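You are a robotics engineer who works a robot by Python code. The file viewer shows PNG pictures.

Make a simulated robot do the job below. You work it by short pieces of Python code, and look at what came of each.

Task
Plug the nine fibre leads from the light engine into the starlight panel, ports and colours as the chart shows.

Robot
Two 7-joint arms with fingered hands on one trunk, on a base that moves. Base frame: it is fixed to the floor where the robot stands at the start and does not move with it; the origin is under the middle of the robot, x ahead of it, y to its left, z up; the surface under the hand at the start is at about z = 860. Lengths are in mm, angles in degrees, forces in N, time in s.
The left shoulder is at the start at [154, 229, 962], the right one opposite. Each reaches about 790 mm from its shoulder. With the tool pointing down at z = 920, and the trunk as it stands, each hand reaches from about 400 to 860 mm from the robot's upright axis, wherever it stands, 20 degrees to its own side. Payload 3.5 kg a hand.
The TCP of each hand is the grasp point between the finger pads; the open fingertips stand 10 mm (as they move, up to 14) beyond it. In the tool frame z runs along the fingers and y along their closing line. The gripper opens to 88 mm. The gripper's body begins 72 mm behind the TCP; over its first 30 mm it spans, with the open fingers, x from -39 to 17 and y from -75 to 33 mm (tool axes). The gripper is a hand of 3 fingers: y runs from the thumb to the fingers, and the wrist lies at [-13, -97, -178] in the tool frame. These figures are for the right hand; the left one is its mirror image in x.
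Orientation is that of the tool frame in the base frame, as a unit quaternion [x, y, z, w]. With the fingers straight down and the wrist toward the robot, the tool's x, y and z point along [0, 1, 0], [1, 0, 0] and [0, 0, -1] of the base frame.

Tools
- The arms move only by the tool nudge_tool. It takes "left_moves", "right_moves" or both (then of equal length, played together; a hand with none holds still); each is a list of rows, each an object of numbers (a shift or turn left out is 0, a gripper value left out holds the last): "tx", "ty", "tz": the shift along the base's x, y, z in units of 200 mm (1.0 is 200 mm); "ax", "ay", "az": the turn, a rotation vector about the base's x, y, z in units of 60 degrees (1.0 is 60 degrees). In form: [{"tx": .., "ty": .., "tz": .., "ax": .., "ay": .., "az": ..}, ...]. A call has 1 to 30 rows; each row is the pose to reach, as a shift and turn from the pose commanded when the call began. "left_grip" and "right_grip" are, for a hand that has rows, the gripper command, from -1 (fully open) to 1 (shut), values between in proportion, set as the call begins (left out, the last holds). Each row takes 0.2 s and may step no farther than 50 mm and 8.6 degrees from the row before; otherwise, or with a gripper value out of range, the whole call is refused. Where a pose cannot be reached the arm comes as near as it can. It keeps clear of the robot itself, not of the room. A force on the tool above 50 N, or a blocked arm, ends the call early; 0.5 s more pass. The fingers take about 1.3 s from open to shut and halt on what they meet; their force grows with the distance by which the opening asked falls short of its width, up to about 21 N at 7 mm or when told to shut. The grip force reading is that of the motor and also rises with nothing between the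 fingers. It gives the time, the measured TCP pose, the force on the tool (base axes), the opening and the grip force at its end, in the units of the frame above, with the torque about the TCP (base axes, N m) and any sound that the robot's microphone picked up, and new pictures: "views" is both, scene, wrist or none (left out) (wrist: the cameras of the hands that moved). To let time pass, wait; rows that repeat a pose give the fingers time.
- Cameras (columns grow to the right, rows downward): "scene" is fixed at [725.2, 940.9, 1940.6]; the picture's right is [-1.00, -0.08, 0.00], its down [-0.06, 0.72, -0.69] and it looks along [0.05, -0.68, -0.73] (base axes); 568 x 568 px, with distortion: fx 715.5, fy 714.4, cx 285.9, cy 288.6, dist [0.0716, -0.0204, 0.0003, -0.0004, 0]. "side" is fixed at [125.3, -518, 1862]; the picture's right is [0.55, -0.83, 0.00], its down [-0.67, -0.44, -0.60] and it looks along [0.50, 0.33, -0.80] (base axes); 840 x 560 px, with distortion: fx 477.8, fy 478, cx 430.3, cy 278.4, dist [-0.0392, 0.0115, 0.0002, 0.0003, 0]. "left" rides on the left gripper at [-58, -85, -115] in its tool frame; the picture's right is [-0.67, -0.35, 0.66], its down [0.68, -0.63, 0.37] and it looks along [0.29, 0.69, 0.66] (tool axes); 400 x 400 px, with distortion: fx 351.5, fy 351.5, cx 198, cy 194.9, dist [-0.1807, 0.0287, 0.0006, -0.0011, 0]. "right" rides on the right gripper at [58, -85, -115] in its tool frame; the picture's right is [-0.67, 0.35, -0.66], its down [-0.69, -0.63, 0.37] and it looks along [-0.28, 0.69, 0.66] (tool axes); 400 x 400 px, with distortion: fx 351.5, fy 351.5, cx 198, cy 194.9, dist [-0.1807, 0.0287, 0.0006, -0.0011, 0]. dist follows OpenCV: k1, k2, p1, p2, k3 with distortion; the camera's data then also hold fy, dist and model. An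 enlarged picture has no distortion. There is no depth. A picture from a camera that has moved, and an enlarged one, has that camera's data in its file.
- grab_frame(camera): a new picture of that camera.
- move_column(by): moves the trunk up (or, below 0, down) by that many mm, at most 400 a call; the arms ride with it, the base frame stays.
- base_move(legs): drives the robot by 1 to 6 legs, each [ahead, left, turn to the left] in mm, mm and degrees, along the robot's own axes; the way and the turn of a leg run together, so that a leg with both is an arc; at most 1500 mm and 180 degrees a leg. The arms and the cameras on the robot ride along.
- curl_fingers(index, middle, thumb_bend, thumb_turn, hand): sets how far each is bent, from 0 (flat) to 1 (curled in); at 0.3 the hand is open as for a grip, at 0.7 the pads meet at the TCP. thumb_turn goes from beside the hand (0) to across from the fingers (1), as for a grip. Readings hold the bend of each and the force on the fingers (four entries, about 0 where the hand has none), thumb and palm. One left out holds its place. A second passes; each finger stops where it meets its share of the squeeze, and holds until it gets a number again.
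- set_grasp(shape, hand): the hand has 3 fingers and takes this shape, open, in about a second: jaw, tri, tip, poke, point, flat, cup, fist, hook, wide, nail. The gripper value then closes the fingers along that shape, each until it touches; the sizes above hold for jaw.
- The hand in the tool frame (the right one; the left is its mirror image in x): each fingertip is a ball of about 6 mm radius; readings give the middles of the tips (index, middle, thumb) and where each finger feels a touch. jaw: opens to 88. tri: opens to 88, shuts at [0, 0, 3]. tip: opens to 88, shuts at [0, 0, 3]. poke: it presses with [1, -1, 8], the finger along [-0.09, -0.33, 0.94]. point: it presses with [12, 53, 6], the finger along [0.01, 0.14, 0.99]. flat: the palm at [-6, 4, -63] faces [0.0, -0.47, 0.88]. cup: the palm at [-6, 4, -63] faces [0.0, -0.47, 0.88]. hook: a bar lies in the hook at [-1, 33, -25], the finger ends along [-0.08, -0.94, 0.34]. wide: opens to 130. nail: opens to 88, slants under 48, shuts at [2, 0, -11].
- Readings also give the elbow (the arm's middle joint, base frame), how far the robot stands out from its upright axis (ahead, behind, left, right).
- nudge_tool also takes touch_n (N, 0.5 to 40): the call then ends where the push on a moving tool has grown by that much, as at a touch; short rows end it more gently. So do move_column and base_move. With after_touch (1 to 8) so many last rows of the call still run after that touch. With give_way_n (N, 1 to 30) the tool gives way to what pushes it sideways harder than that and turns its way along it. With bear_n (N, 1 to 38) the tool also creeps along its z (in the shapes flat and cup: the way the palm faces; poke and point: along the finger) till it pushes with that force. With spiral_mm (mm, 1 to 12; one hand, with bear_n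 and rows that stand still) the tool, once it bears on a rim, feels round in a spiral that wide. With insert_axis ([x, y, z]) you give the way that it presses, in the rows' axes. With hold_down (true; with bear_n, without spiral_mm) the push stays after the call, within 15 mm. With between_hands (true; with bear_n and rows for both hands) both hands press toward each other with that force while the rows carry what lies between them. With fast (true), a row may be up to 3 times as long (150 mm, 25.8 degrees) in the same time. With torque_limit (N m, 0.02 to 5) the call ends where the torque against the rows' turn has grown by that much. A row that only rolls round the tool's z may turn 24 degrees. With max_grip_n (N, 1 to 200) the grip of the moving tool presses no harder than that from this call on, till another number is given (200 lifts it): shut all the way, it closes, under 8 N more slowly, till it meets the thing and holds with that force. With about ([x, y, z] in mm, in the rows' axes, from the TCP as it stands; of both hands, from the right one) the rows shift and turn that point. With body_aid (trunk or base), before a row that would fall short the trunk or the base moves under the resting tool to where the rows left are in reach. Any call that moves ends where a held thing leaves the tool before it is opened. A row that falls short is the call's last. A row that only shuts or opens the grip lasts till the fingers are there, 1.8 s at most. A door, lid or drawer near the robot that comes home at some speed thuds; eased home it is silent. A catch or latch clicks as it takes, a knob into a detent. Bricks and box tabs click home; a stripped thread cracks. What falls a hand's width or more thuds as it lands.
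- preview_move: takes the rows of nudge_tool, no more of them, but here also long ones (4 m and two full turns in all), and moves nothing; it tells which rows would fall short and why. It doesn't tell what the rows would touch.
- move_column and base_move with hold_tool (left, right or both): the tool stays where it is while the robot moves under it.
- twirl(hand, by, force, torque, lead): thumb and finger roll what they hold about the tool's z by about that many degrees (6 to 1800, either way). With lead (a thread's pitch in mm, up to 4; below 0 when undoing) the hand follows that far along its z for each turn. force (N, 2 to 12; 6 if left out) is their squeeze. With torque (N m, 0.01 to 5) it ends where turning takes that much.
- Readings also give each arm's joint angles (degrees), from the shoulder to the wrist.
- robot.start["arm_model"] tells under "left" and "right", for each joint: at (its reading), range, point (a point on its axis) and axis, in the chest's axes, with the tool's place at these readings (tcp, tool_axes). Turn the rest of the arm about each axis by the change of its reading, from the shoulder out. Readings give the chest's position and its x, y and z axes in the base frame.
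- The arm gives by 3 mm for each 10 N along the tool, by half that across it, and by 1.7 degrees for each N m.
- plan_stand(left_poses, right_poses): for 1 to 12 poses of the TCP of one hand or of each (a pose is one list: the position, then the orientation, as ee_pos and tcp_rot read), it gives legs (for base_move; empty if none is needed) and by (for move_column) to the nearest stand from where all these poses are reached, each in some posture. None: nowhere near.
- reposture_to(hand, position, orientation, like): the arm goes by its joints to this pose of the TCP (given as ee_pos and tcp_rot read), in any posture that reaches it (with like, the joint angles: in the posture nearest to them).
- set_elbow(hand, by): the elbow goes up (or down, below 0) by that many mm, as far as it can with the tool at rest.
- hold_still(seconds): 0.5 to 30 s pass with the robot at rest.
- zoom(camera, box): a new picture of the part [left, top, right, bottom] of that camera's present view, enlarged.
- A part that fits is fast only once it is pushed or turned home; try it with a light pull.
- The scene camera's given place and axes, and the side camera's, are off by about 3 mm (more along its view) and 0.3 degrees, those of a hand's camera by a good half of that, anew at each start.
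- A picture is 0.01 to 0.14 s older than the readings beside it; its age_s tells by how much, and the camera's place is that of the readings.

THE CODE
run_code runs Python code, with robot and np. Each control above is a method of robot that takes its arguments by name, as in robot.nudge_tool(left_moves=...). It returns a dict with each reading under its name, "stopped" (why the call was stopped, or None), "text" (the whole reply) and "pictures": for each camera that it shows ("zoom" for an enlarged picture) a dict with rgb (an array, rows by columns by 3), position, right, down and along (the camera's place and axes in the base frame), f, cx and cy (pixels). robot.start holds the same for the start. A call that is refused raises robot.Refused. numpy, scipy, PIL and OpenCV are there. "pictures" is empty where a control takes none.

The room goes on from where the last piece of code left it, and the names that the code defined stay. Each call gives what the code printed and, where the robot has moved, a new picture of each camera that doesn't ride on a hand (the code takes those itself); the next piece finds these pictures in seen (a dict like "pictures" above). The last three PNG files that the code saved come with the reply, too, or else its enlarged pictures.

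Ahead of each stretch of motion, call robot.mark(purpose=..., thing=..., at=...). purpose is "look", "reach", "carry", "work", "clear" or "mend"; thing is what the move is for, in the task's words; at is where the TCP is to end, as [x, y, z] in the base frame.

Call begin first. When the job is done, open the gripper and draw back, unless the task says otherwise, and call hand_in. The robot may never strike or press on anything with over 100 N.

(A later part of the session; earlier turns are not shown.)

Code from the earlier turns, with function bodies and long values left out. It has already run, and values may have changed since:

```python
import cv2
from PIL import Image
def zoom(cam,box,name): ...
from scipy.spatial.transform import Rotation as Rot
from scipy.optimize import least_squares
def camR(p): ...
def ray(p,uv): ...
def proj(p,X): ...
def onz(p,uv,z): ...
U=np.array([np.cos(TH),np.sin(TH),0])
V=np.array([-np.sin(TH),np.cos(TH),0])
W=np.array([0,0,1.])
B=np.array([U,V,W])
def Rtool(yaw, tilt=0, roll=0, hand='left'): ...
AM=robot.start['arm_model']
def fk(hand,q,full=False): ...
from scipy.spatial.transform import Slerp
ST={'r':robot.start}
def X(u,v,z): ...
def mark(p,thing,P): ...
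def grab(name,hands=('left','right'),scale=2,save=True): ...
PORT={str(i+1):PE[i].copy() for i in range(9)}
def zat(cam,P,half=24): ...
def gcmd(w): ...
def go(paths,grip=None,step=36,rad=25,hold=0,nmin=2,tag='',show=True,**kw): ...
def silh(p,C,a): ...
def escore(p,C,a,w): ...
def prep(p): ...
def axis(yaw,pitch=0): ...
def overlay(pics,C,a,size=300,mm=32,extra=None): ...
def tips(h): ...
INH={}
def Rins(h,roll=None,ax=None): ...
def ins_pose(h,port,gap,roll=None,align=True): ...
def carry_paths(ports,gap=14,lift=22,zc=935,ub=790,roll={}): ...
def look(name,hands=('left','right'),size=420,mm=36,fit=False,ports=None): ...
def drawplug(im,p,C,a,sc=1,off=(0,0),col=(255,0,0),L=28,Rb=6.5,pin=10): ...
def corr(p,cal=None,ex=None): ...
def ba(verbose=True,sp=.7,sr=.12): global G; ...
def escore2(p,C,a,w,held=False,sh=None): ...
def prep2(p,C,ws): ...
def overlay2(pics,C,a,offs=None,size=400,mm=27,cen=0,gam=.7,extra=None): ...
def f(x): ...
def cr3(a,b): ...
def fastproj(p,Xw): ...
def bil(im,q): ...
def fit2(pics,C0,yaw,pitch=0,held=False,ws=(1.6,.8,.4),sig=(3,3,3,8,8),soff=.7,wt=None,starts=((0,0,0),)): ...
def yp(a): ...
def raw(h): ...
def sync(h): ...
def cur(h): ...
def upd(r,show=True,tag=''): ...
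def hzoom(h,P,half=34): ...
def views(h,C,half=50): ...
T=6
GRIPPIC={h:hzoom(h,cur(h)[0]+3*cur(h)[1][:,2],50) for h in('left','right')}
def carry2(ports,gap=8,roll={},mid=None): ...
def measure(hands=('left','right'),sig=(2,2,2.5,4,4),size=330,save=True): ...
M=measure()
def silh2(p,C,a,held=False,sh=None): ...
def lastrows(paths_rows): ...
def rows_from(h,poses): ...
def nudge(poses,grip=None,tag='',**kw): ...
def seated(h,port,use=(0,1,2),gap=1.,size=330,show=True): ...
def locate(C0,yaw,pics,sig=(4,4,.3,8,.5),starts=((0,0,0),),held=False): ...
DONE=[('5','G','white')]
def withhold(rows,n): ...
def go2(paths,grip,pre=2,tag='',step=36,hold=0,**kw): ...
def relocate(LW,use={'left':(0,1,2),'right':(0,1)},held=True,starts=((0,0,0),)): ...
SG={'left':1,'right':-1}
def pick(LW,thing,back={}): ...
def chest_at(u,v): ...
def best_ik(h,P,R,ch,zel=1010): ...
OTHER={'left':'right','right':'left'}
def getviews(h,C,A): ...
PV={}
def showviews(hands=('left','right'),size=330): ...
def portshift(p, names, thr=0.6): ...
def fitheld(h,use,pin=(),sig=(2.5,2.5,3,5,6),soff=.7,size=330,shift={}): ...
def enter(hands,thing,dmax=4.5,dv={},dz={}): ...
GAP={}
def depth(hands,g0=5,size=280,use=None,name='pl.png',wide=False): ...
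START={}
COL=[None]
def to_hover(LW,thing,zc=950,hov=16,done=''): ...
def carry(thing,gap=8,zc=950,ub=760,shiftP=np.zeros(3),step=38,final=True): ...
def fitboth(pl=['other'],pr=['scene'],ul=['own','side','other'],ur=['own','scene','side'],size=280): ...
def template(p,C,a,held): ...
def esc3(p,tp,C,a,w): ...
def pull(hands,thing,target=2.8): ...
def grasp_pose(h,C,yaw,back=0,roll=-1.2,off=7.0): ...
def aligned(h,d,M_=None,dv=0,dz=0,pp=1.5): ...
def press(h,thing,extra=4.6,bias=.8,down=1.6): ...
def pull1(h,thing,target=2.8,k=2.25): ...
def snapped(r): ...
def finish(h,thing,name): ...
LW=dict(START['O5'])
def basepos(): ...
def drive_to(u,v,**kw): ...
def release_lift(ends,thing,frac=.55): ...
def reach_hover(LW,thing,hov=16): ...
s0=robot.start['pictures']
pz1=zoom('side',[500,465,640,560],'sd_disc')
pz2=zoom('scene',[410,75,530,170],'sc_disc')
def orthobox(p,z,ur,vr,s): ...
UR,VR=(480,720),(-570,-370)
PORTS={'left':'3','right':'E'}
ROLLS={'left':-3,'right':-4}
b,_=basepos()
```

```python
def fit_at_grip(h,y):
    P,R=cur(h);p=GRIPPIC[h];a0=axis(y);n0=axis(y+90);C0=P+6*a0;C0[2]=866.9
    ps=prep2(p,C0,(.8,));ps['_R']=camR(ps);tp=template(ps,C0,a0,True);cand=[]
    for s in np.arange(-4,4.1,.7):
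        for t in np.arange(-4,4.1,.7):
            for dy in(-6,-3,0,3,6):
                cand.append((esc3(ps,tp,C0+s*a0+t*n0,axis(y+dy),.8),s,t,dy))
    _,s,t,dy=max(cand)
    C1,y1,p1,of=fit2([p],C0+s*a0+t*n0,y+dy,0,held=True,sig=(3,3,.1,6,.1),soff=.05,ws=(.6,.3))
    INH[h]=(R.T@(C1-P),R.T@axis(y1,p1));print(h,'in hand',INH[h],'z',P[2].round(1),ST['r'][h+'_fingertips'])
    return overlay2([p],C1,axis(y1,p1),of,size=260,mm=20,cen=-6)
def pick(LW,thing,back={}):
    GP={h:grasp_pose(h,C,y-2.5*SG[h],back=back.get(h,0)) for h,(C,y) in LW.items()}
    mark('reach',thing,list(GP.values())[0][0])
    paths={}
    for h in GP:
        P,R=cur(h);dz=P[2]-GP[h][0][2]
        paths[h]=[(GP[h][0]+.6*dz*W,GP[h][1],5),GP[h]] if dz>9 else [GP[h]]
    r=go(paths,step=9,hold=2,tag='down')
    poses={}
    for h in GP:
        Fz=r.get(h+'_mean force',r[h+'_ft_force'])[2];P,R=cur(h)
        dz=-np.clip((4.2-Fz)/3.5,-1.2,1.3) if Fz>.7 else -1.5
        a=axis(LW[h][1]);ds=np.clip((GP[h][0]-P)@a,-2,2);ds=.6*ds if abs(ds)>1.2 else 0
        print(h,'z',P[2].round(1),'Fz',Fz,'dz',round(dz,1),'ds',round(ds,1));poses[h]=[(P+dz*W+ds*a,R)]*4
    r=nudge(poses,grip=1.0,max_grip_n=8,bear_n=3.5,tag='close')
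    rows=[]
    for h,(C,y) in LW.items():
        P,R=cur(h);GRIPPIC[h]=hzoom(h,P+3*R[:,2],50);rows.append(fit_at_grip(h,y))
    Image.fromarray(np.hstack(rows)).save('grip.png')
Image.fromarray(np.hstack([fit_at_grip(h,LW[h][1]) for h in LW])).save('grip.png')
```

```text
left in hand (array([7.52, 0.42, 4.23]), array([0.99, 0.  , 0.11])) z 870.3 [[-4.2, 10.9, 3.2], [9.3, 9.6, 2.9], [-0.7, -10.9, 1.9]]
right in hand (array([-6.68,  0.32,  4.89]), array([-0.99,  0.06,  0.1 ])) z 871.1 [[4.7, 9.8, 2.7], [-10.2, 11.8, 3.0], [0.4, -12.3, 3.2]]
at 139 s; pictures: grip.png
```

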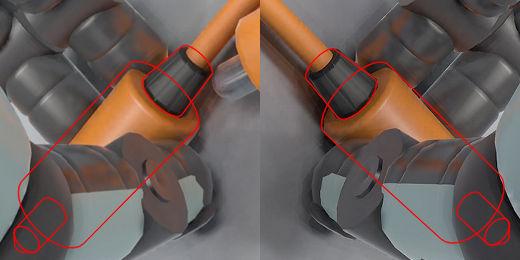

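```python
def esc3(p,tp,C,a,w):
    e=p['position']-C;e=e-a*(e@a);e/=np.sqrt(e@e);M_=np.array([a,e,cr3(a,e)])
    P=C+tp[0]@M_;Q=tp[1]@M_;n=len(P);v=bil(p['_f'][w],fastproj(p,np.vstack([P-Q*w,P+Q*w])))
    d=v[n:]-v[:n];m2=(d*d).sum(1);K=tp[2];m2[(K==1)&(d.sum(1)<0)]=0
    m2=np.where(K==2,np.minimum(m2,50**2)*np.where(d.sum(1)<0,.3,1),m2)
    if COL[0]:
        c=(v[:,2]-v[:,0])/(v[:,2]+v[:,0]+10)
        c=np.clip((c-.07)/.2,0,1) if COL[0]=='blue' else np.clip((-c-.09)/.24,0,1)
        s=np.where(K==0,24*(c[:n]*(1-c[n:])-.7*c[n:]),(m2+25)**.35-3)
        return np.sum(s)/40
    return np.mean((m2+25)**.35)
Image.fromarray(np.hstack([fit_at_grip(h,LW[h][1]) for h in LW])).save('grip.png')
r=carry('orange fibre lead to ports 3 and E',ub=700)
if r['stopped'] is None:
    showviews(size=200);fitboth(pl=[],pr=[],ur=['own','scene','side','other'],size=280)
```

```text
left in hand (array([ 7.47, -0.79,  4.19]), array([ 0.99, -0.05,  0.1 ])) z 870.3 [[-4.2, 10.9, 3.2], [9.3, 9.6, 2.9], [-0.7, -10.9, 1.9]]
right in hand (array([-6.73,  0.02,  4.88]), array([-0.99,  0.04,  0.1 ])) z 871.1 [[4.7, 9.8, 2.7], [-10.2, 11.8, 3.0], [0.4, -12.3, 3.2]]
[carry] t=142.4 stopped=None
   l uvz [829.06 416.82 911.2 ] F [-0.19 -0.07 -0.9 ] w 8.6 gf 7.0 ff [4.5, 2.8, 0.1, 0.1, 7.3, 0.1]
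   r uvz [ 833.31 -109.57  908.1 ] F [-0.2   0.25  0.1 ] w 7.4 gf 7.0 ff [4.6, 2.2, 0.0, 0.0, 6.9, 0.0]
elbows [ 557.07  585.73 1002.5 ] [ 554.08 -284.84  993.2 ] j5 161.6 157.4
left predicted tip-port [-7.4   0.88  2.82] [0.7 0.1]
right predicted tip-port [-7.7  -1.31 -0.99] [-0.2 -0. ]
left tip-port [-6.9  -1.45  2.04] yaw,pitch -1.9 0.6 inhand [7.91 0.39 5.33] [ 1.   -0.01  0.1 ] off [0.3 0.3]
right tip-port [-7.63 -1.25 -1.12] yaw,pitch -1.3 1.6 inhand [-6.71  0.45  5.71] [-1.    0.02  0.07] off [0.5 0.4 0.8 0.1]
at 142 s; pictures: scene, side, grip.png, pl.png
```

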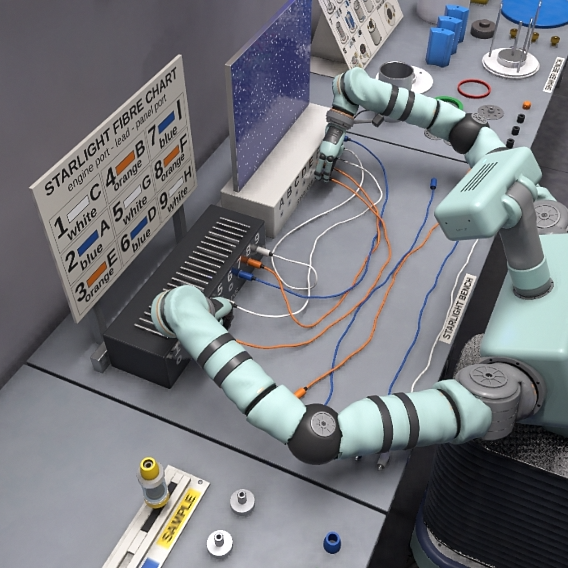

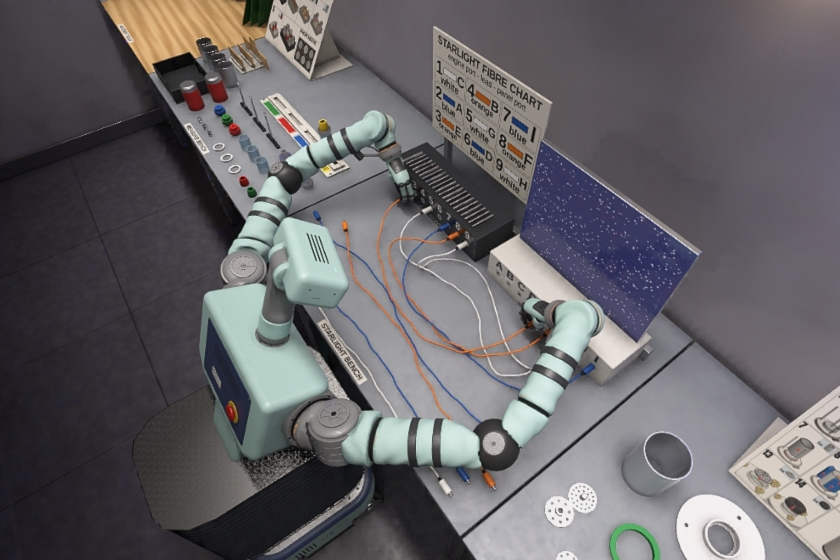

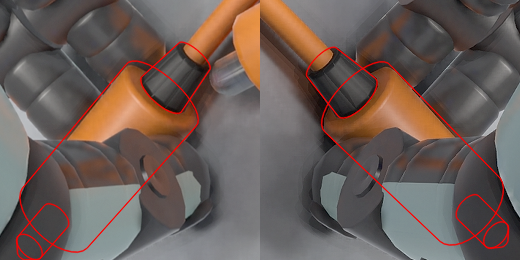

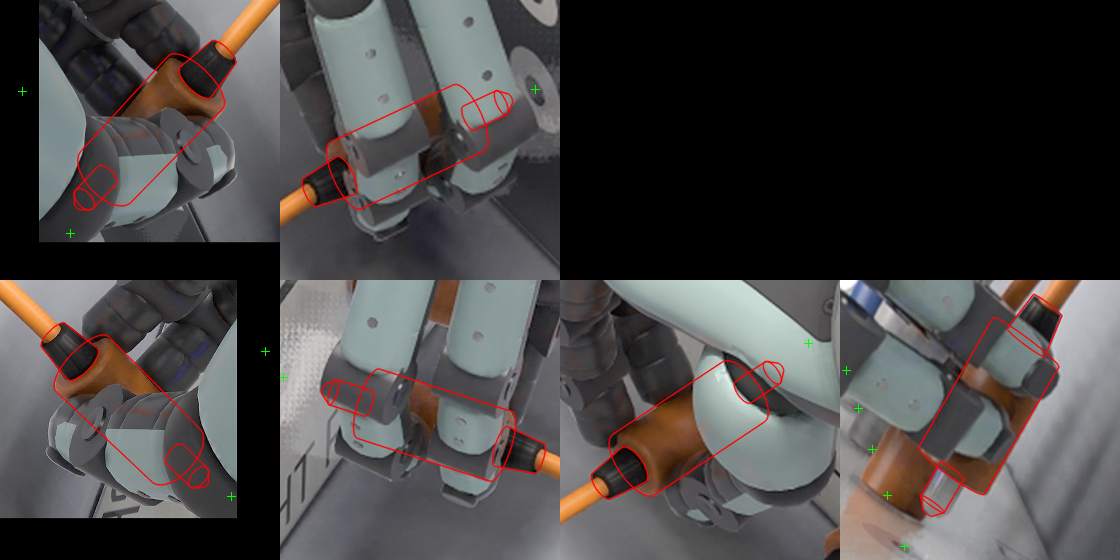

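```python
h='left'
P,R=cur(h);c,a=INH[h];C0=P+R@c;y0,p0=yp(R@a);pv=[PV[h]['own'],PV[h]['side']]
for col in('orange',None):
    COL[0]=col
    for dy in(0,-3):
        C1,y1,p1,of=fit2(pv,C0,y0+dy,p0,held=True,sig=(2,2,2,4,4),ws=(.8,.4,.25));A=axis(y1,p1)
        print(col,B@(C1+A*23.5-PORT['3']),round(y1,1),round(p1,1),[B@o for o in of])
    Image.fromarray(overlay2(pv,C1,A,of,size=560,mm=22,cen=-2,gam=.6)).save(f'pl_{col}.png')
COL[0]='orange'
b=sync('right');print(proj(corr(b),C1))
```

```text
orange [-6.98 -0.91  2.2 ] -1.6 0.5 [array([0.26, 0.03, 0.1 ]), array([ 0.09, -0.11, -0.03])]
orange [-6.97 -0.85  2.21] -1.6 0.5 [array([0.23, 0.  , 0.12]), array([ 0.08, -0.16, -0.06])]
None [-6.82  0.77  1.51] 0.9 0.0 [array([0.21, 0.03, 0.08]), array([0.05, 0.2 , 0.14])]
None [-6.84  0.22  0.88] 0.1 -1.1 [array([0.13, 0.04, 0.02]), array([0.01, 0.03, 0.02])]
[[283.75   8.04]]
at 142 s; pictures: pl_orange.png, pl_None.png
```

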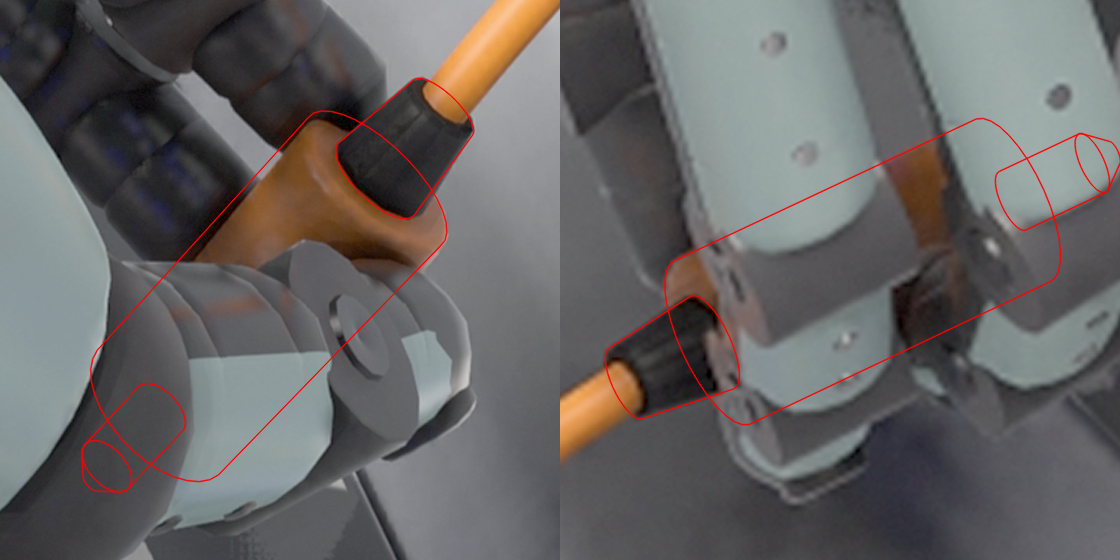

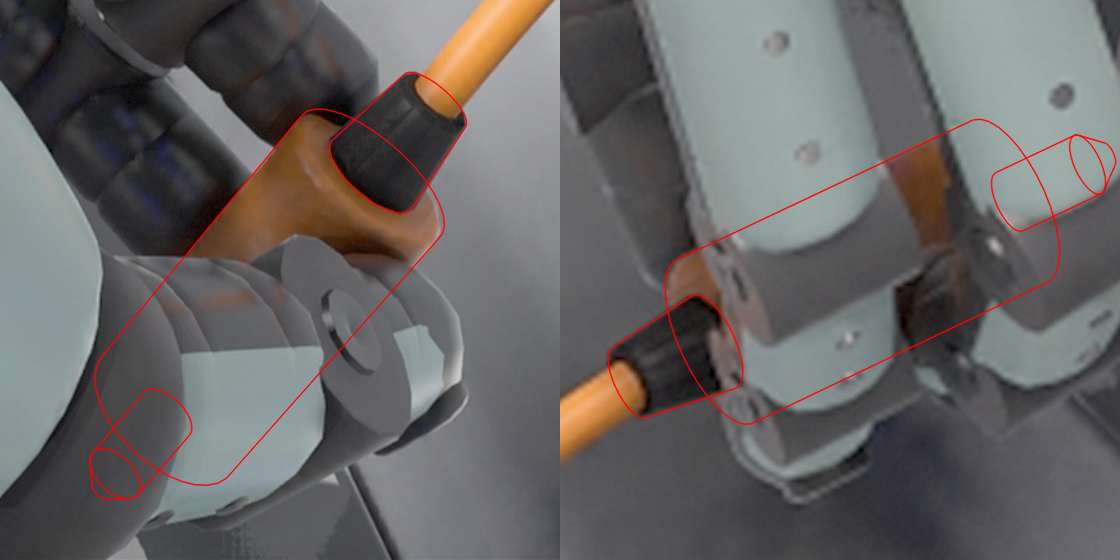

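```python
_tp,_es=template,esc3
def template(p,C,a,held):
    if p.get('lum'):
        c=COL[0];COL[0]=None;o=_tp(p,C,a,held);COL[0]=c;return o
    return _tp(p,C,a,held)
def esc3(p,tp,C,a,w):
    if p.get('lum'):
        c=COL[0];COL[0]=None;o=_es(p,tp,C,a,w);COL[0]=c;return o
    return _es(p,tp,C,a,w)
def getviews(h,C,A):
    pv={'own':hzoom(h,C-4*A,50),'scene':zat('scene',C),'side':zat('side',C)};pv['own']['lum']=True
    o=OTHER[h];b=sync(o);q=proj(corr(b),C+14*A)[0]
    if 6<q[0]<394 and 6<q[1]<394: pv['other']=hzoom(o,C,33)
    return pv
showviews(size=200);fitboth(pl=[],pr=[],ur=['own','scene','side','other'],size=300)
```

```text
left predicted tip-port [-7.4   0.88  2.82] [0.7 0.1]
right predicted tip-port [-7.7  -1.31 -0.99] [-0.2 -0. ]
left tip-port [-6.6   0.08  0.84] yaw,pitch -0.0 -0.8 inhand [ 8.1  -0.39  5.93] [ 0.99 -0.04  0.12] off [0.1 0.2 0.3]
right tip-port [-7.66 -1.83 -1.3 ] yaw,pitch -2.1 1.4 inhand [-6.69  0.2   5.78] [-1.    0.    0.08] off [0.5 0.4 0.8 0.2]
at 142 s; pictures: pl.png
```

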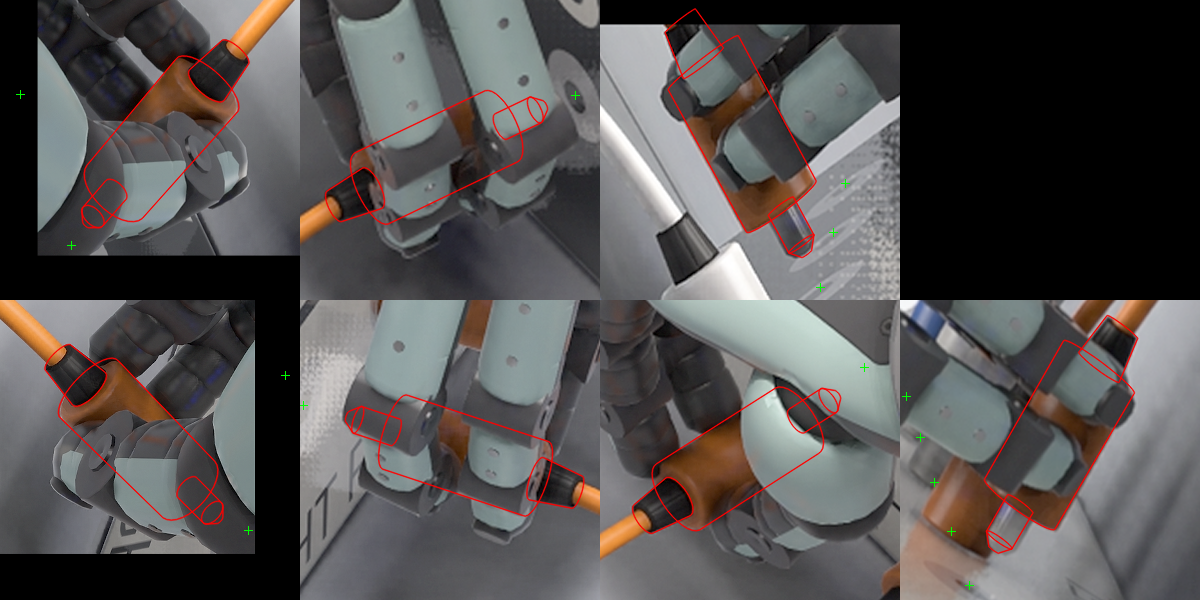

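```python
def press(h,thing,extra=4.3,bias=.8,down=1.6,gn=20):
    P,R=cur(h);g,rear=GAP[h];d=-.75*np.clip(rear[1],-3,3)*V-.7*np.clip(rear[2],-3,3)*W;Lp=g+extra
    poses={h:[(P+d+f*Lp*U+min(1,f*1.4)*(bias*SG[h]*V-down*W),R) for f in(.1,.3,.5,.68,.85,1,1,1)]}
    mark('work',thing,poses[h][-1][0])
    r=nudge(poses,touch_n=17,max_grip_n=gn,tag='press');print('    tips',r[h+'_fingertips']);return r
def finish(h,thing,name,**kw):
    r=press(h,thing,**kw)
    if snapped(r):
        r=pull1(h,thing);depth([h],0,size=170,name=name);return True
    depth([h],2,size=330,name=name);return False
def entered(h):
    g,rear=GAP[h];C,A=M[h];tip=B@(C+A*23.5-PORT[PORTS[h]]);return g<8.2 and np.hypot(tip[1],tip[2])<2.2 and np.hypot(rear[1],rear[2])<3.8
def plug_both(col,kw={'left':{},'right':{}},first='right'):
    r=enter(['left','right'],f"{col} fibre lead into ports {PORTS['left']} and {PORTS['right']}",dmax=5,dz={'left':-.3,'right':-.3})
    depth(['left','right'],6,size=170,name='pe.png')
    if r['stopped'] or not(entered('left') and entered('right')): print('CHECK');return False
    nm={'left':'engine port '+PORTS['left'],'right':'panel port '+PORTS['right']}
    if not finish(first,f'{col} fibre lead into '+nm[first],'p1.png',**kw[first]): return False
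    o=OTHER[first];depth([o],6,size=170,name='pe.png')
    if not entered(o): print('CHECK');return False
    return finish(o,f'{col} fibre lead into '+nm[o],'p2.png',**kw[o])
print(plug_both('orange',kw={'left':{'gn':16},'right':{'gn':18}}))
```

```text
[enter] t=144.2 stopped=None
   l uvz [840.75 416.7  906.5 ] F [-2.13 -0.58  1.3 ] w 8.7 gf 9.8 ff [6.2, 3.9, 0.1, 0.0, 10.3, 0.0]
   r uvz [ 844.15 -106.59  909.2 ] F [-3.07 -0.08  0.  ] w 7.1 gf 9.6 ff [6.8, 2.6, 0.0, 0.0, 9.8, 0.0]
    meanF left [-2.96 -0.28  0.05]
    meanF right [-2.62 -0.28  0.1 ]
left 3 shoulder [-6.59  1.08 -1.07] rear [-34.5    0.24  -3.09] yaw,pitch 1.7 4.1 [0.6 0.4 0.6]
right E shoulder [-6.63  0.25 -1.1 ] rear [-34.59   1.34  -1.95] yaw,pitch -2.2 1.8 [0.4 0.9 0.3 0.8]
[press] t=146.0 stopped=None
   r uvz [ 852.46 -106.26  909.2 ] F [-14.92   3.07   0.4 ] w 7.5 gf 18.3 ff [15.3, 6.2, 0.0, 0.0, 17.0, 0.0]
    meanF right [-14.08   3.6    0.19]
     heard snap
    tips [[0.1, 9.7, 3.6], [-9.3, 9.3, 3.2], [1.9, -9.7, 2.2]]
[pull] t=147.3 stopped=None
   r uvz [ 848.62 -108.55  910.  ] F [1.57 0.37 0.8 ] w 6.4 gf 12.1 ff [7.2, 4.2, 0.1, 0.0, 11.6, 0.0]
    meanF right [ 1.66 -0.18  0.24]
right E shoulder [ 0.18 -0.47 -0.84] rear [-27.78  -1.65  -1.51] yaw,pitch 2.4 1.4 [0.7 0.6 0.3 0.9]
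left 3 shoulder [-6.75  0.54 -1.06] rear [-34.68  -0.32  -2.93] yaw,pitch 1.8 3.8 [0.8 0.6 1. ]
[press] t=149.2 stopped=None
   l uvz [850.76 416.17 908.  ] F [-15.45   0.21   3.6 ] w 8.4 gf 15.9 ff [9.9, 5.9, 0.0, 0.1, 15.7, 0.1]
    meanF left [-14.19  -0.02   2.98]
     heard snap
    tips [[-4.2, 10.9, 3.2], [8.8, 9.3, 3.2], [-1.8, -9.5, 1.0]]
[pull] t=150.3 stopped=None
   l uvz [847.37 417.25 908.5 ] F [2.65 1.2  0.4 ] w 7.1 gf 11.9 ff [7.4, 4.4, 0.0, 0.0, 12.7, 0.0]
    meanF left [2.48 1.13 1.22]
left 3 shoulder [-0.23  0.75 -0.08] rear [-28.19   1.89  -1.02] yaw,pitch -2.3 1.9 [0.6 0.6 0.7]
True
at 150 s; pictures: scene, side, p1.png, pe.png, p2.png
```

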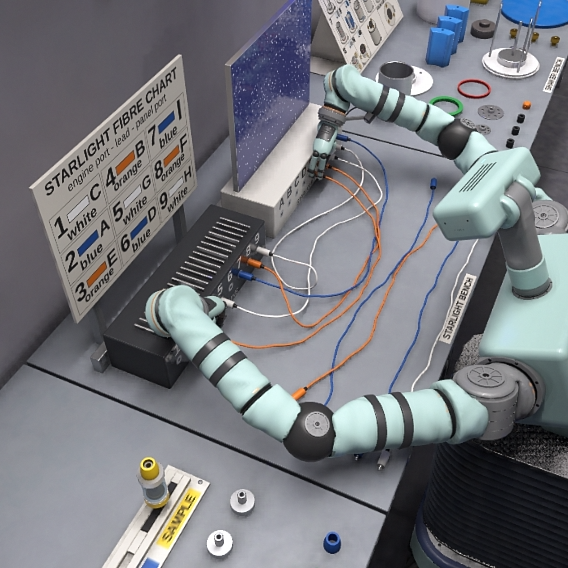

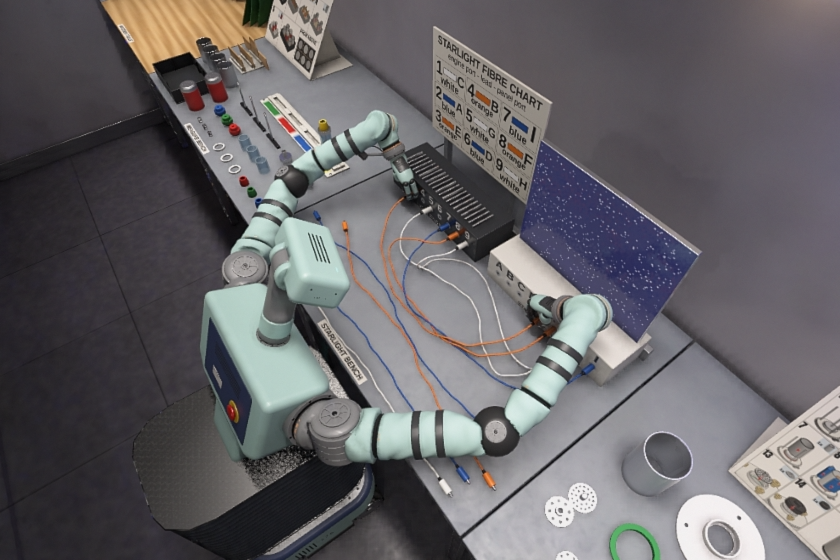

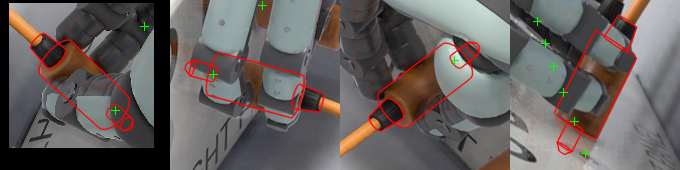

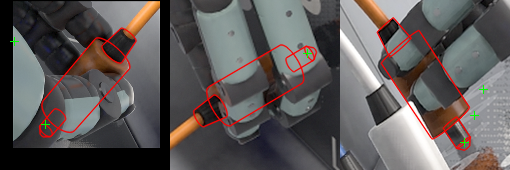

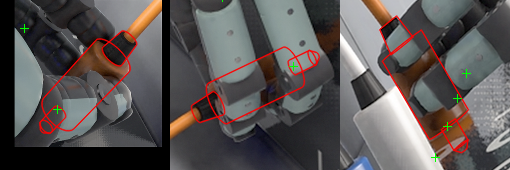

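```python
DONE.append(('3','E','orange'))
pz1=zoom('side',[500,465,640,560],'sd_disc');pz2=zoom('scene',[415,95,515,170],'sc_disc')
p=corr(pz1)
for zt in(862,863,864):
    print(zt,B@onz(p,(355.5,273.5),zt),B@onz(p,(489,194),zt))
D2=onz(p,(355.5,273.5),863);D1=onz(p,(489,194),863)
for nm,D,uv in(('hub',D2,(361.5,265.5)),('pin',D1,(502,180))):
    o,v=ray(p,uv);t=np.linalg.lstsq(v[:2,None],(D-o)[:2],rcond=None)[0][0];print(nm,'top',B@(o+t*v))
print('start',B@onz(corr(s0['side']),(537,524),863),B@onz(corr(s0['side']),(577,503),863))
Image.fromarray(np.hstack([orthobox(q,863,(520,710),(-490,-385),3) for q in(s0['side'],pz1)])).save('discs.png')
COL[0]='orange';LW=dict(START['O7']);relocate(LW,use={'left':(1,2),'right':(2,)},held=False,starts=((0,0,0),(-4,0,0),(4,0,0)))
```

```text
sd_disc (564, 840, 3) {'position': array([ 125.3, -518. , 1862. ]), 'right': array([ 0.55, -0.83,  0.  ]), 'down': array([-0.67, -0.44, -0.6 ]), 'along': array([ 0.5 ,  0.33, -0.8 ]), 'f': 2729.6, 'cx': -390.2, 'cy': -1072.6, 'age_s': 0.073}
sc_disc (568, 568, 3) {'position': array([ 725.2,  940.9, 1940.6]), 'right': array([-1.  , -0.08,  0.  ]), 'down': array([-0.06,  0.72, -0.69]), 'along': array([ 0.05, -0.68, -0.73]), 'f': 4107.6, 'cx': -736.3, 'cy': 1174.8, 'age_s': 0.049}
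862 [ 613.82 -437.68  862.  ] [ 668.37 -446.71  862.  ]
863 [ 613.5  -437.68  863.  ] [ 668.  -446.7  863. ]
864 [ 613.19 -437.69  864.  ] [ 667.63 -446.7   864.  ]
hub top [ 613.49 -437.17  873.68]
pin top [ 668.01 -446.15  881.28]
start [ 563.34 -428.06  863.  ] [ 652.22 -446.93  863.  ]
left plug [651.16 452.33 866.95] 68.6 [0.1 0.3]
right plug [ 540.32 -312.05  866.99] -96.0 [0.1]
at 150 s; pictures: sc_disc.png, discs.png, loc.png
```

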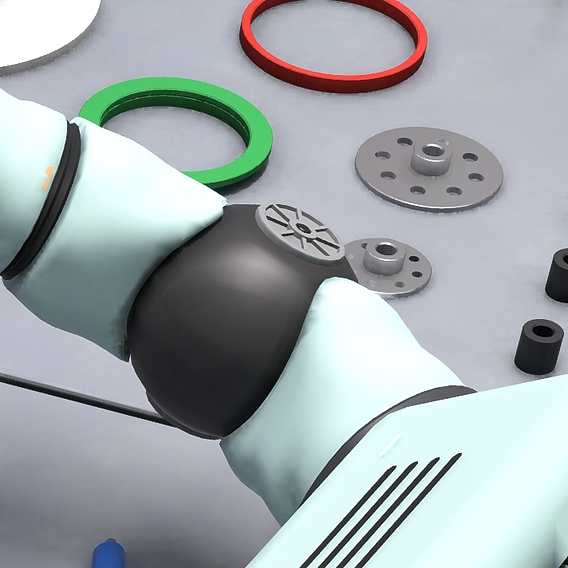

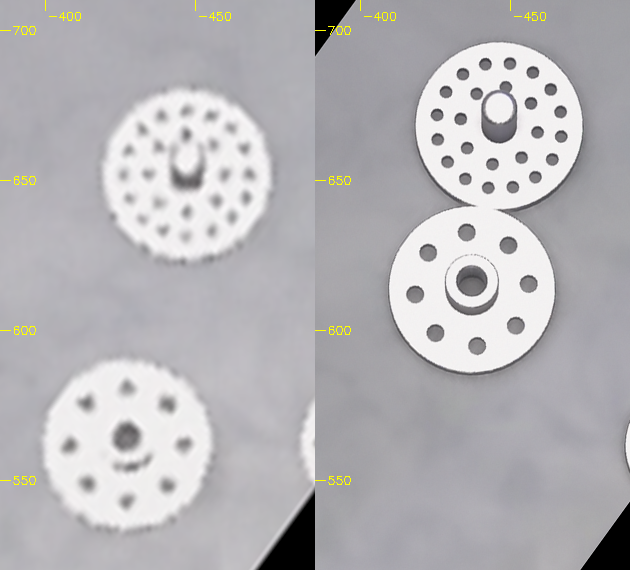

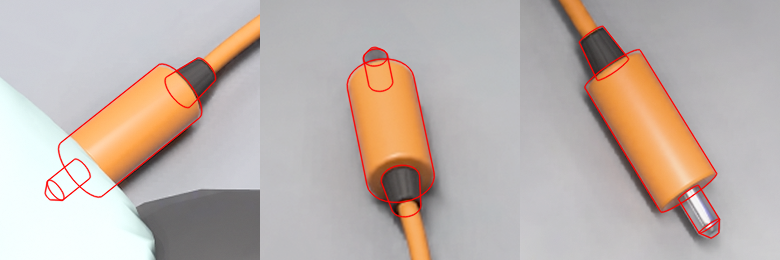

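```python
Rd=Rtool(-11,0,-1,'right');yh_=Rtool(-11,0,0,'right')[:,1];xh_=Rtool(-11,0,0,'right')[:,0]
Pd0=X(613.5,-437.4,875.5)+2.3*xh_-1.0*yh_;Pd1=X(562,-427.6,875.5)+2.3*xh_-5.8*yh_
paths={}
h='left';C,y=LW[h];P,R=cur(h);Pg,Rg=grasp_pose(h,C,y-2.5);b=B@P;bg=B@Pg;sl=Slerp([0,1],Rot.from_matrix([R,Rg]))
paths[h]=[(P-28*R[:,2]-4*U,R,12),(X(760,b[1]*.6+bg[1]*.4,950),sl(.45).as_matrix(),90),(Pg+38*W,Rg,20),(Pg+16*W,Rg)]
h='right';P,R=cur(h);sl=Slerp([0,1],Rot.from_matrix([R,Rd]))
paths[h]=[(P-28*R[:,2]-4*U,R,12),(X(690,-230,965),sl(.6).as_matrix(),110),(Pd0+50*W,Rd,25),(Pd0+20*W,Rd)]
mark('mend','disc on the next bench that the elbow pushed',Pd0+20*W)
r=go2(paths,{'left':gcmd(22),'right':gcmd(26)},pre=2,tag='to disc',step=38)
print('elbows',B@np.array(r['left_elbow']),B@np.array(r['right_elbow']));print(B@(cur('right')[0]-Pd0))
grab('a',hands=('right',))
```

```text
[to disc] t=156.6 stopped=None
   l uvz [650.2  442.14 886.7 ] F [ 0.73  0.06 -0.7 ] w 19.3 gf 0.0 ff [0.0, 0.0, 0.0, 0.0, 0.1, 0.0]
   r uvz [ 612.69 -432.89  894.1 ] F [0.  0.  0.3] w 23.0 gf 0.1 ff [0.0, 0.1, 0.0, 0.1, 0.1, 0.0]
elbows [ 332.64  664.48 1056.2 ] [ 238.   -329.13 1084.3 ]
[-0.22  2.14 18.93]
at 157 s; pictures: scene, side, a.png
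```

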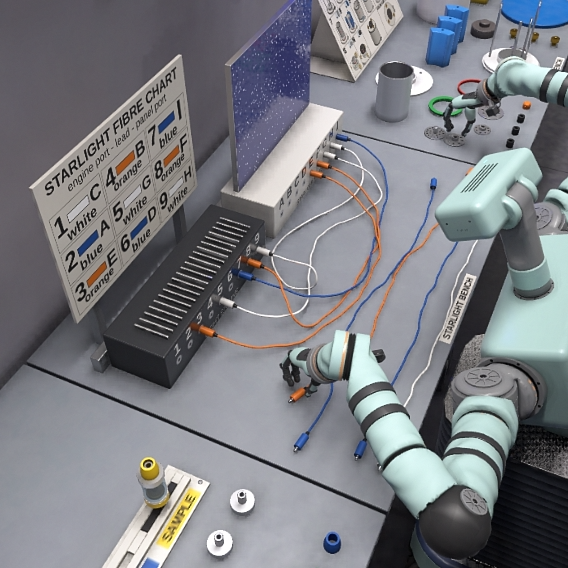

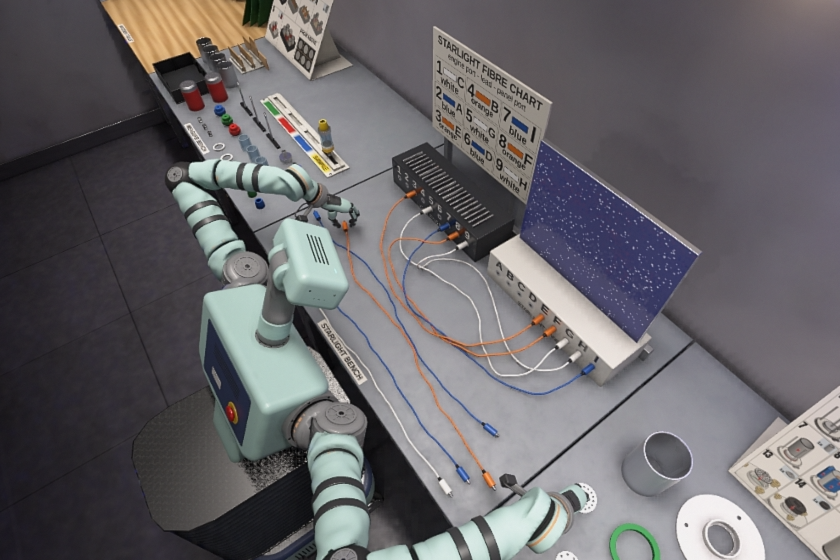

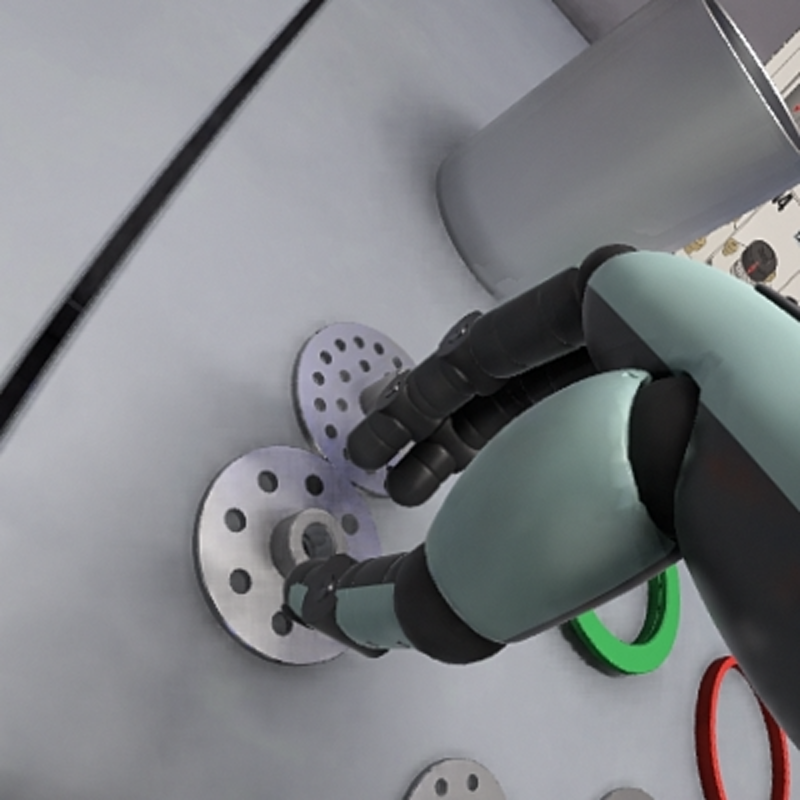

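```python
mark('mend','disc on the next bench that the elbow pushed',Pd1)
r=go({'right':[(Pd0+6*W,Rd,3),(Pd0,Rd)]},step=8,touch_n=3,tag='down')
print(tips('right').round(1).tolist())
if r['stopped'] is None or cur('right')[0][2]<877:
    z=cur('right')[0][2]+(0.7 if r['stopped'] else 0);Pe=Pd1.copy();Pe[2]=z
    r=go({'right':[(Pe,Rd)]},step=11,tag='slide')
grab('a',hands=('right',))
```

```text
[down] t=157.8 stopped=None
   r uvz [ 613.61 -433.94  877.5 ] F [ 0.1  -0.28  0.  ] w 23.0 gf 0.0 ff [0.0, 0.0, 0.0, 0.0, 0.0, 0.0]
[[632.5, -432.8, 873.1], [630.2, -447.3, 874.4], [594.0, -430.3, 873.5]]
[slide] t=159.4 stopped=None
   r uvz [ 574.84 -428.46  877.6 ] F [-0.12 -0.26 -0.1 ] w 23.0 gf 0.1 ff [0.0, 0.1, 0.1, 0.0, 0.1, 0.0]
at 159 s; pictures: scene, side, a.png
```

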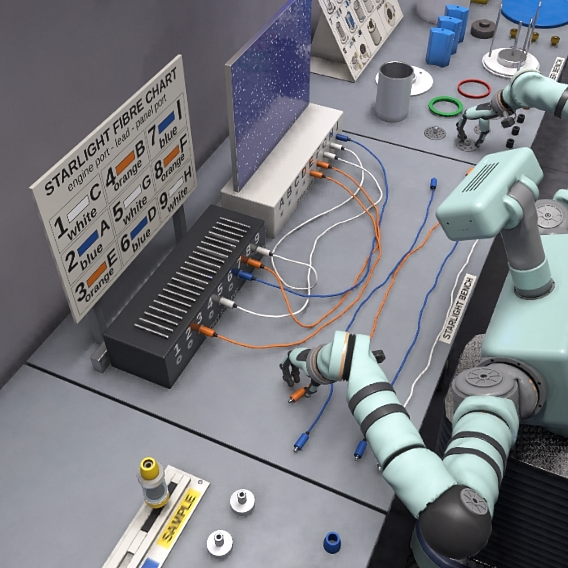

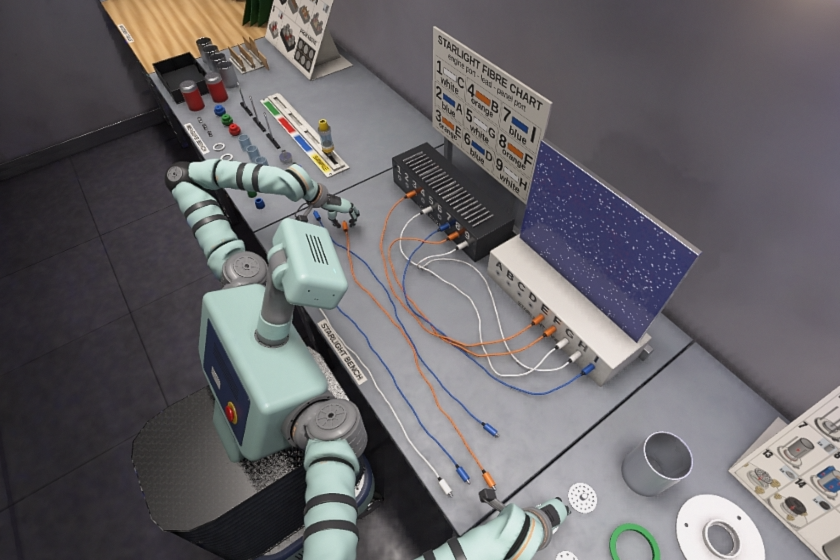

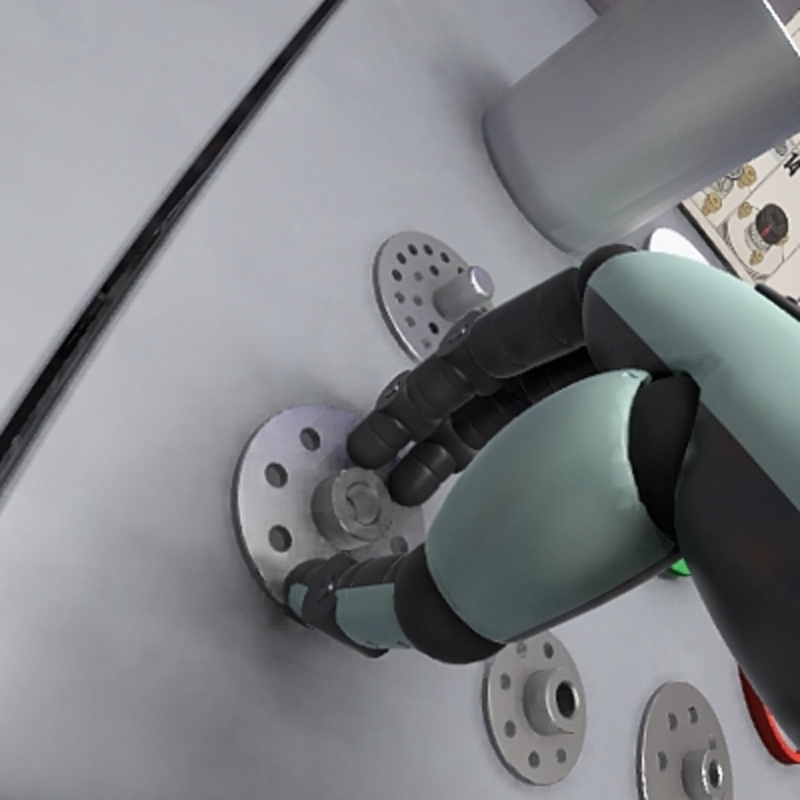

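```python
print(r['text'][-900:])
print(r['right_joint angles'],B@np.array(r['right_elbow']))
b,_=basepos()
C,y=LW['right'];Pg,Rg=grasp_pose('right',C,y+2.5)
def ik_all(h,P,R,ch):
    for zel in(960,1000,1040,1080,1120):
        rg=np.array(AM[h]['range']);c,C_=ch;Pl=C_.T@(P-c);Rl=C_.T@R
        def f(q):
            p,r_,pts=fk(h,q,True)
            return np.r_[p-Pl,200*Rot.from_matrix(r_@Rl.T).as_rotvec(),.02*((c+C_@pts[3])[2]-zel)]
        s=least_squares(f,np.array([95,125,-55,130,110,-65,45.]),bounds=(rg[:,0]+1,rg[:,1]-1),max_nfev=40)
        print(zel,np.round(s.x),np.linalg.norm(s.fun[:6]).round(1),B@(c+C_@fk(h,s.x,True)[2][3]))
ik_all('right',Pg,Rg,chest_at(*b))
```

```text
t: [0.872, 0.49, 0.006, 0.009]
right_ft_force: [-0.2, -0.2, -0.1]
right_torque: [0.01, -0.03, -0.04]
right_grip_width: 23.0
right_grip_force: 0.1
right_shape: jaw
right_bend: [0.58, 0.58, 0.6, 1.0]
right_finger forces: [0.0, 0.1, 0.1, 0.0, 0.1, 0.0]
right_fingertips: [[5.1, 18.7, 4.2], [-9.6, 19.2, 2.9], [0.3, -19.6, 3.1]]
right_joint angles: [110.0, 147.1, -86.7, 111.0, 125.9, -63.9, 16.1]
right_elbow: [66.5, -381.8, 1032.3]
right hand out of reach, approached as far as the arm can: row 5 (row 5: joint 2 at its end (1 is at the shoulder); short by 6.0 mm and 0.0 degrees)
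right joints allow a turn about the tool's z of: [110.0, -60.0]
trunk travel left (down, up): [-49.0, 405.0]
robot x, y, heading: [223.3, 80.6, -20.7]
stands out: [517.0, 247.0, 591.0, 619.0]
chest position: [313.0, 43.6, 947.3]
chest axes: [[0.8486, -0.324, -0.4182], [0.3568, 0.9342, 0.0002], [0.3906, -0.1494, 0.9084]]
[110.0, 147.1, -86.7, 111.0, 125.9, -63.9, 16.1] [ 195.88 -334.4  1032.3 ]
960 [137. 146. -90. 137. 120. -97.  52.] 27.9 [ 216.81 -356.93  961.89]
1000 [137. 146. -90. 137. 120. -97.  52.] 27.9 [ 216.7  -356.88  962.13]
1040 [137. 146. -90. 137. 120. -97.  51.] 27.9 [ 216.6  -356.82  962.36]
1080 [137. 146. -90. 137. 119. -97.  51.] 27.9 [ 216.5  -356.77  962.59]
1120 [137. 146. -90. 137. 119. -97.  51.] 27.9 [ 216.39 -356.72  962.83]
at 159 s; pictures: none, as the robot has not moved
```

```python
def margin(h,P,R,ch,q0=(100,120,-60,125,110,-70,50)):
    rg=np.array(AM[h]['range'],float);rg[1,1]=141;rg[3,1]=138;c,C_=ch;Pl=C_.T@(P-c);Rl=C_.T@R
    def f(q):
        p,r_,pts=fk(h,q,True)
        return np.r_[p-Pl,200*Rot.from_matrix(r_@Rl.T).as_rotvec(),.005*((c+C_@pts[3])[2]-1040)]
    s=least_squares(f,np.array(q0,float),bounds=(rg[:,0]+1,rg[:,1]),max_nfev=25,xtol=1e-3)
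    return np.linalg.norm(s.fun[:6]),s.x
for nm in('O7','B6','B8','W9'):
    print(nm)
    for bu in({'O7':(140,120,100),'B6':(180,160,140),'B8':(90,60,30),'W9':(60,30,0)}[nm]):
        out=[]
        for bv in(110,150,190):
            e=[margin(h,*grasp_pose(h,START[nm][h][0],START[nm][h][1]-2.5*SG[h]),chest_at(bu,bv))[0] for h in('left','right')]
            out.append(np.round(e).astype(int).tolist())
        print('  ',bu,out)
```

```text
O7
   140 [[0, 17], [0, 16], [0, 22]]
   120 [[0, 7], [0, 2], [0, 8]]
   100 [[0, 0], [0, 0], [0, 0]]
B6
   180 [[4, 23], [8, 11], [22, 0]]
   160 [[0, 11], [0, 0], [11, 0]]
   140 [[0, 0], [0, 0], [0, 0]]
B8
   90 [[13, 23], [27, 9], [36, 6]]
   60 [[0, 6], [9, 0], [18, 0]]
   30 [[0, 0], [0, 0], [3, 0]]
W9
   60 [[17, 29], [32, 13], [43, 17]]
   30 [[2, 13], [15, 0], [25, 0]]
   0 [[0, 0], [1, 0], [6, 0]]
at 159 s; pictures: none, as the robot has not moved
```

```python
b,_=basepos();tb=np.array([105.,150.]);sh=X(tb[0]-b[0],tb[1]-b[1],0)
paths={}
for h,(C,y) in LW.items():
    P,R=cur(h);Pg,Rg=grasp_pose(h,C,y-2.5*SG[h]);paths[h]=[(P+30*W+(3*U if h=='right' else 0),R,15),(Pg-sh+55*W,Rg)]
mark('reach','third orange fibre lead, both plugs',paths['right'][-1][0]+sh)
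r=go(paths,grip=gcmd(22),step=36,tag='lift')
r=drive_to(*tb)
def reach_hover(LW,thing,hov=16):
    paths={}
    for h,(C,y) in LW.items():
        Pg,Rg=grasp_pose(h,C,y-2.5*SG[h]);P=cur(h)[0]
        paths[h]=([(Pg+(hov+30)*W,Rg,30)] if np.linalg.norm((P-Pg)[:2])>20 else [])+[(Pg+hov*W,Rg)]
    mark('reach',thing,paths['left'][-1][0])
    r=go(paths,step=36,tag='hover');print('elbows',B@np.array(r['left_elbow']),B@np.array(r['right_elbow']),r['left_joint angles'],r['right_joint angles'])
    for h in paths: print(h,'err',B@(cur(h)[0]-paths[h][-1][0]),Rot.from_matrix(cur(h)[1]@paths[h][-1][1].T).as_rotvec(degrees=True))
    return r
r=reach_hover(LW,'third orange fibre lead, both plugs')
relocate(LW,use={'left':(0,1),'right':(0,1)},held=True)
```

```text
[lift] t=161.2 stopped=None
   l uvz [722.09 449.45 924.5 ] F [-0.05  0.41  0.2 ] w 19.3 gf 0.2 ff [0.0, 0.0, 0.1, 0.0, 0.1, 0.0]
   r uvz [ 614.81 -299.95  925.7 ] F [0.98 0.79 0.  ] w 20.1 gf 0.1 ff [0.0, 0.0, 0.0, 0.0, 0.0, 0.0]
[] t=162.9 stopped=None
   l uvz [643.58 447.57 924.1 ] F [-0.01 -0.54  0.4 ] w 19.3 gf 0.1 ff [0.0, 0.0, 0.0, 0.1, 0.1, 0.1]
   r uvz [ 536.25 -304.84  923.9 ] F [ 0.23 -0.34  0.  ] w 20.1 gf 0.2 ff [0.0, 0.0, 0.1, 0.0, 0.0, 0.0]
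base (array([101.36, 145.89]), -21.2)
[hover] t=163.9 stopped=None
   l uvz [649.11 446.21 887.5 ] F [0.36 0.46 0.4 ] w 19.3 gf 0.0 ff [0.0, 0.0, 0.0, 0.0, 0.1, 0.0]
   r uvz [ 540.75 -305.73  886.  ] F [ 0.28  0.1  -0.4 ] w 20.1 gf 0.1 ff [0.1, 0.0, 0.1, 0.1, 0.0, 0.0]
elbows [ 331.52  662.04 1028.2 ] [ 154.94 -345.96 1061.3 ] [91.6, 106.2, -48.6, 122.8, 112.4, -73.1, 43.6] [100.2, 139.9, -69.2, 130.1, 113.6, -63.6, 41.1]
left err [0.63 0.81 1.71] [ 0.14  0.01 -0.03]
right err [-0.08 -0.94 -0.45] [-0.1   0.2  -0.03]
left plug [650.8  453.09 866.99] 68.4 [0.9 0.5]
right plug [ 539.97 -311.58  866.98] -96.5 [0.5 0.1]
at 164 s; pictures: scene, side, loc.png
```

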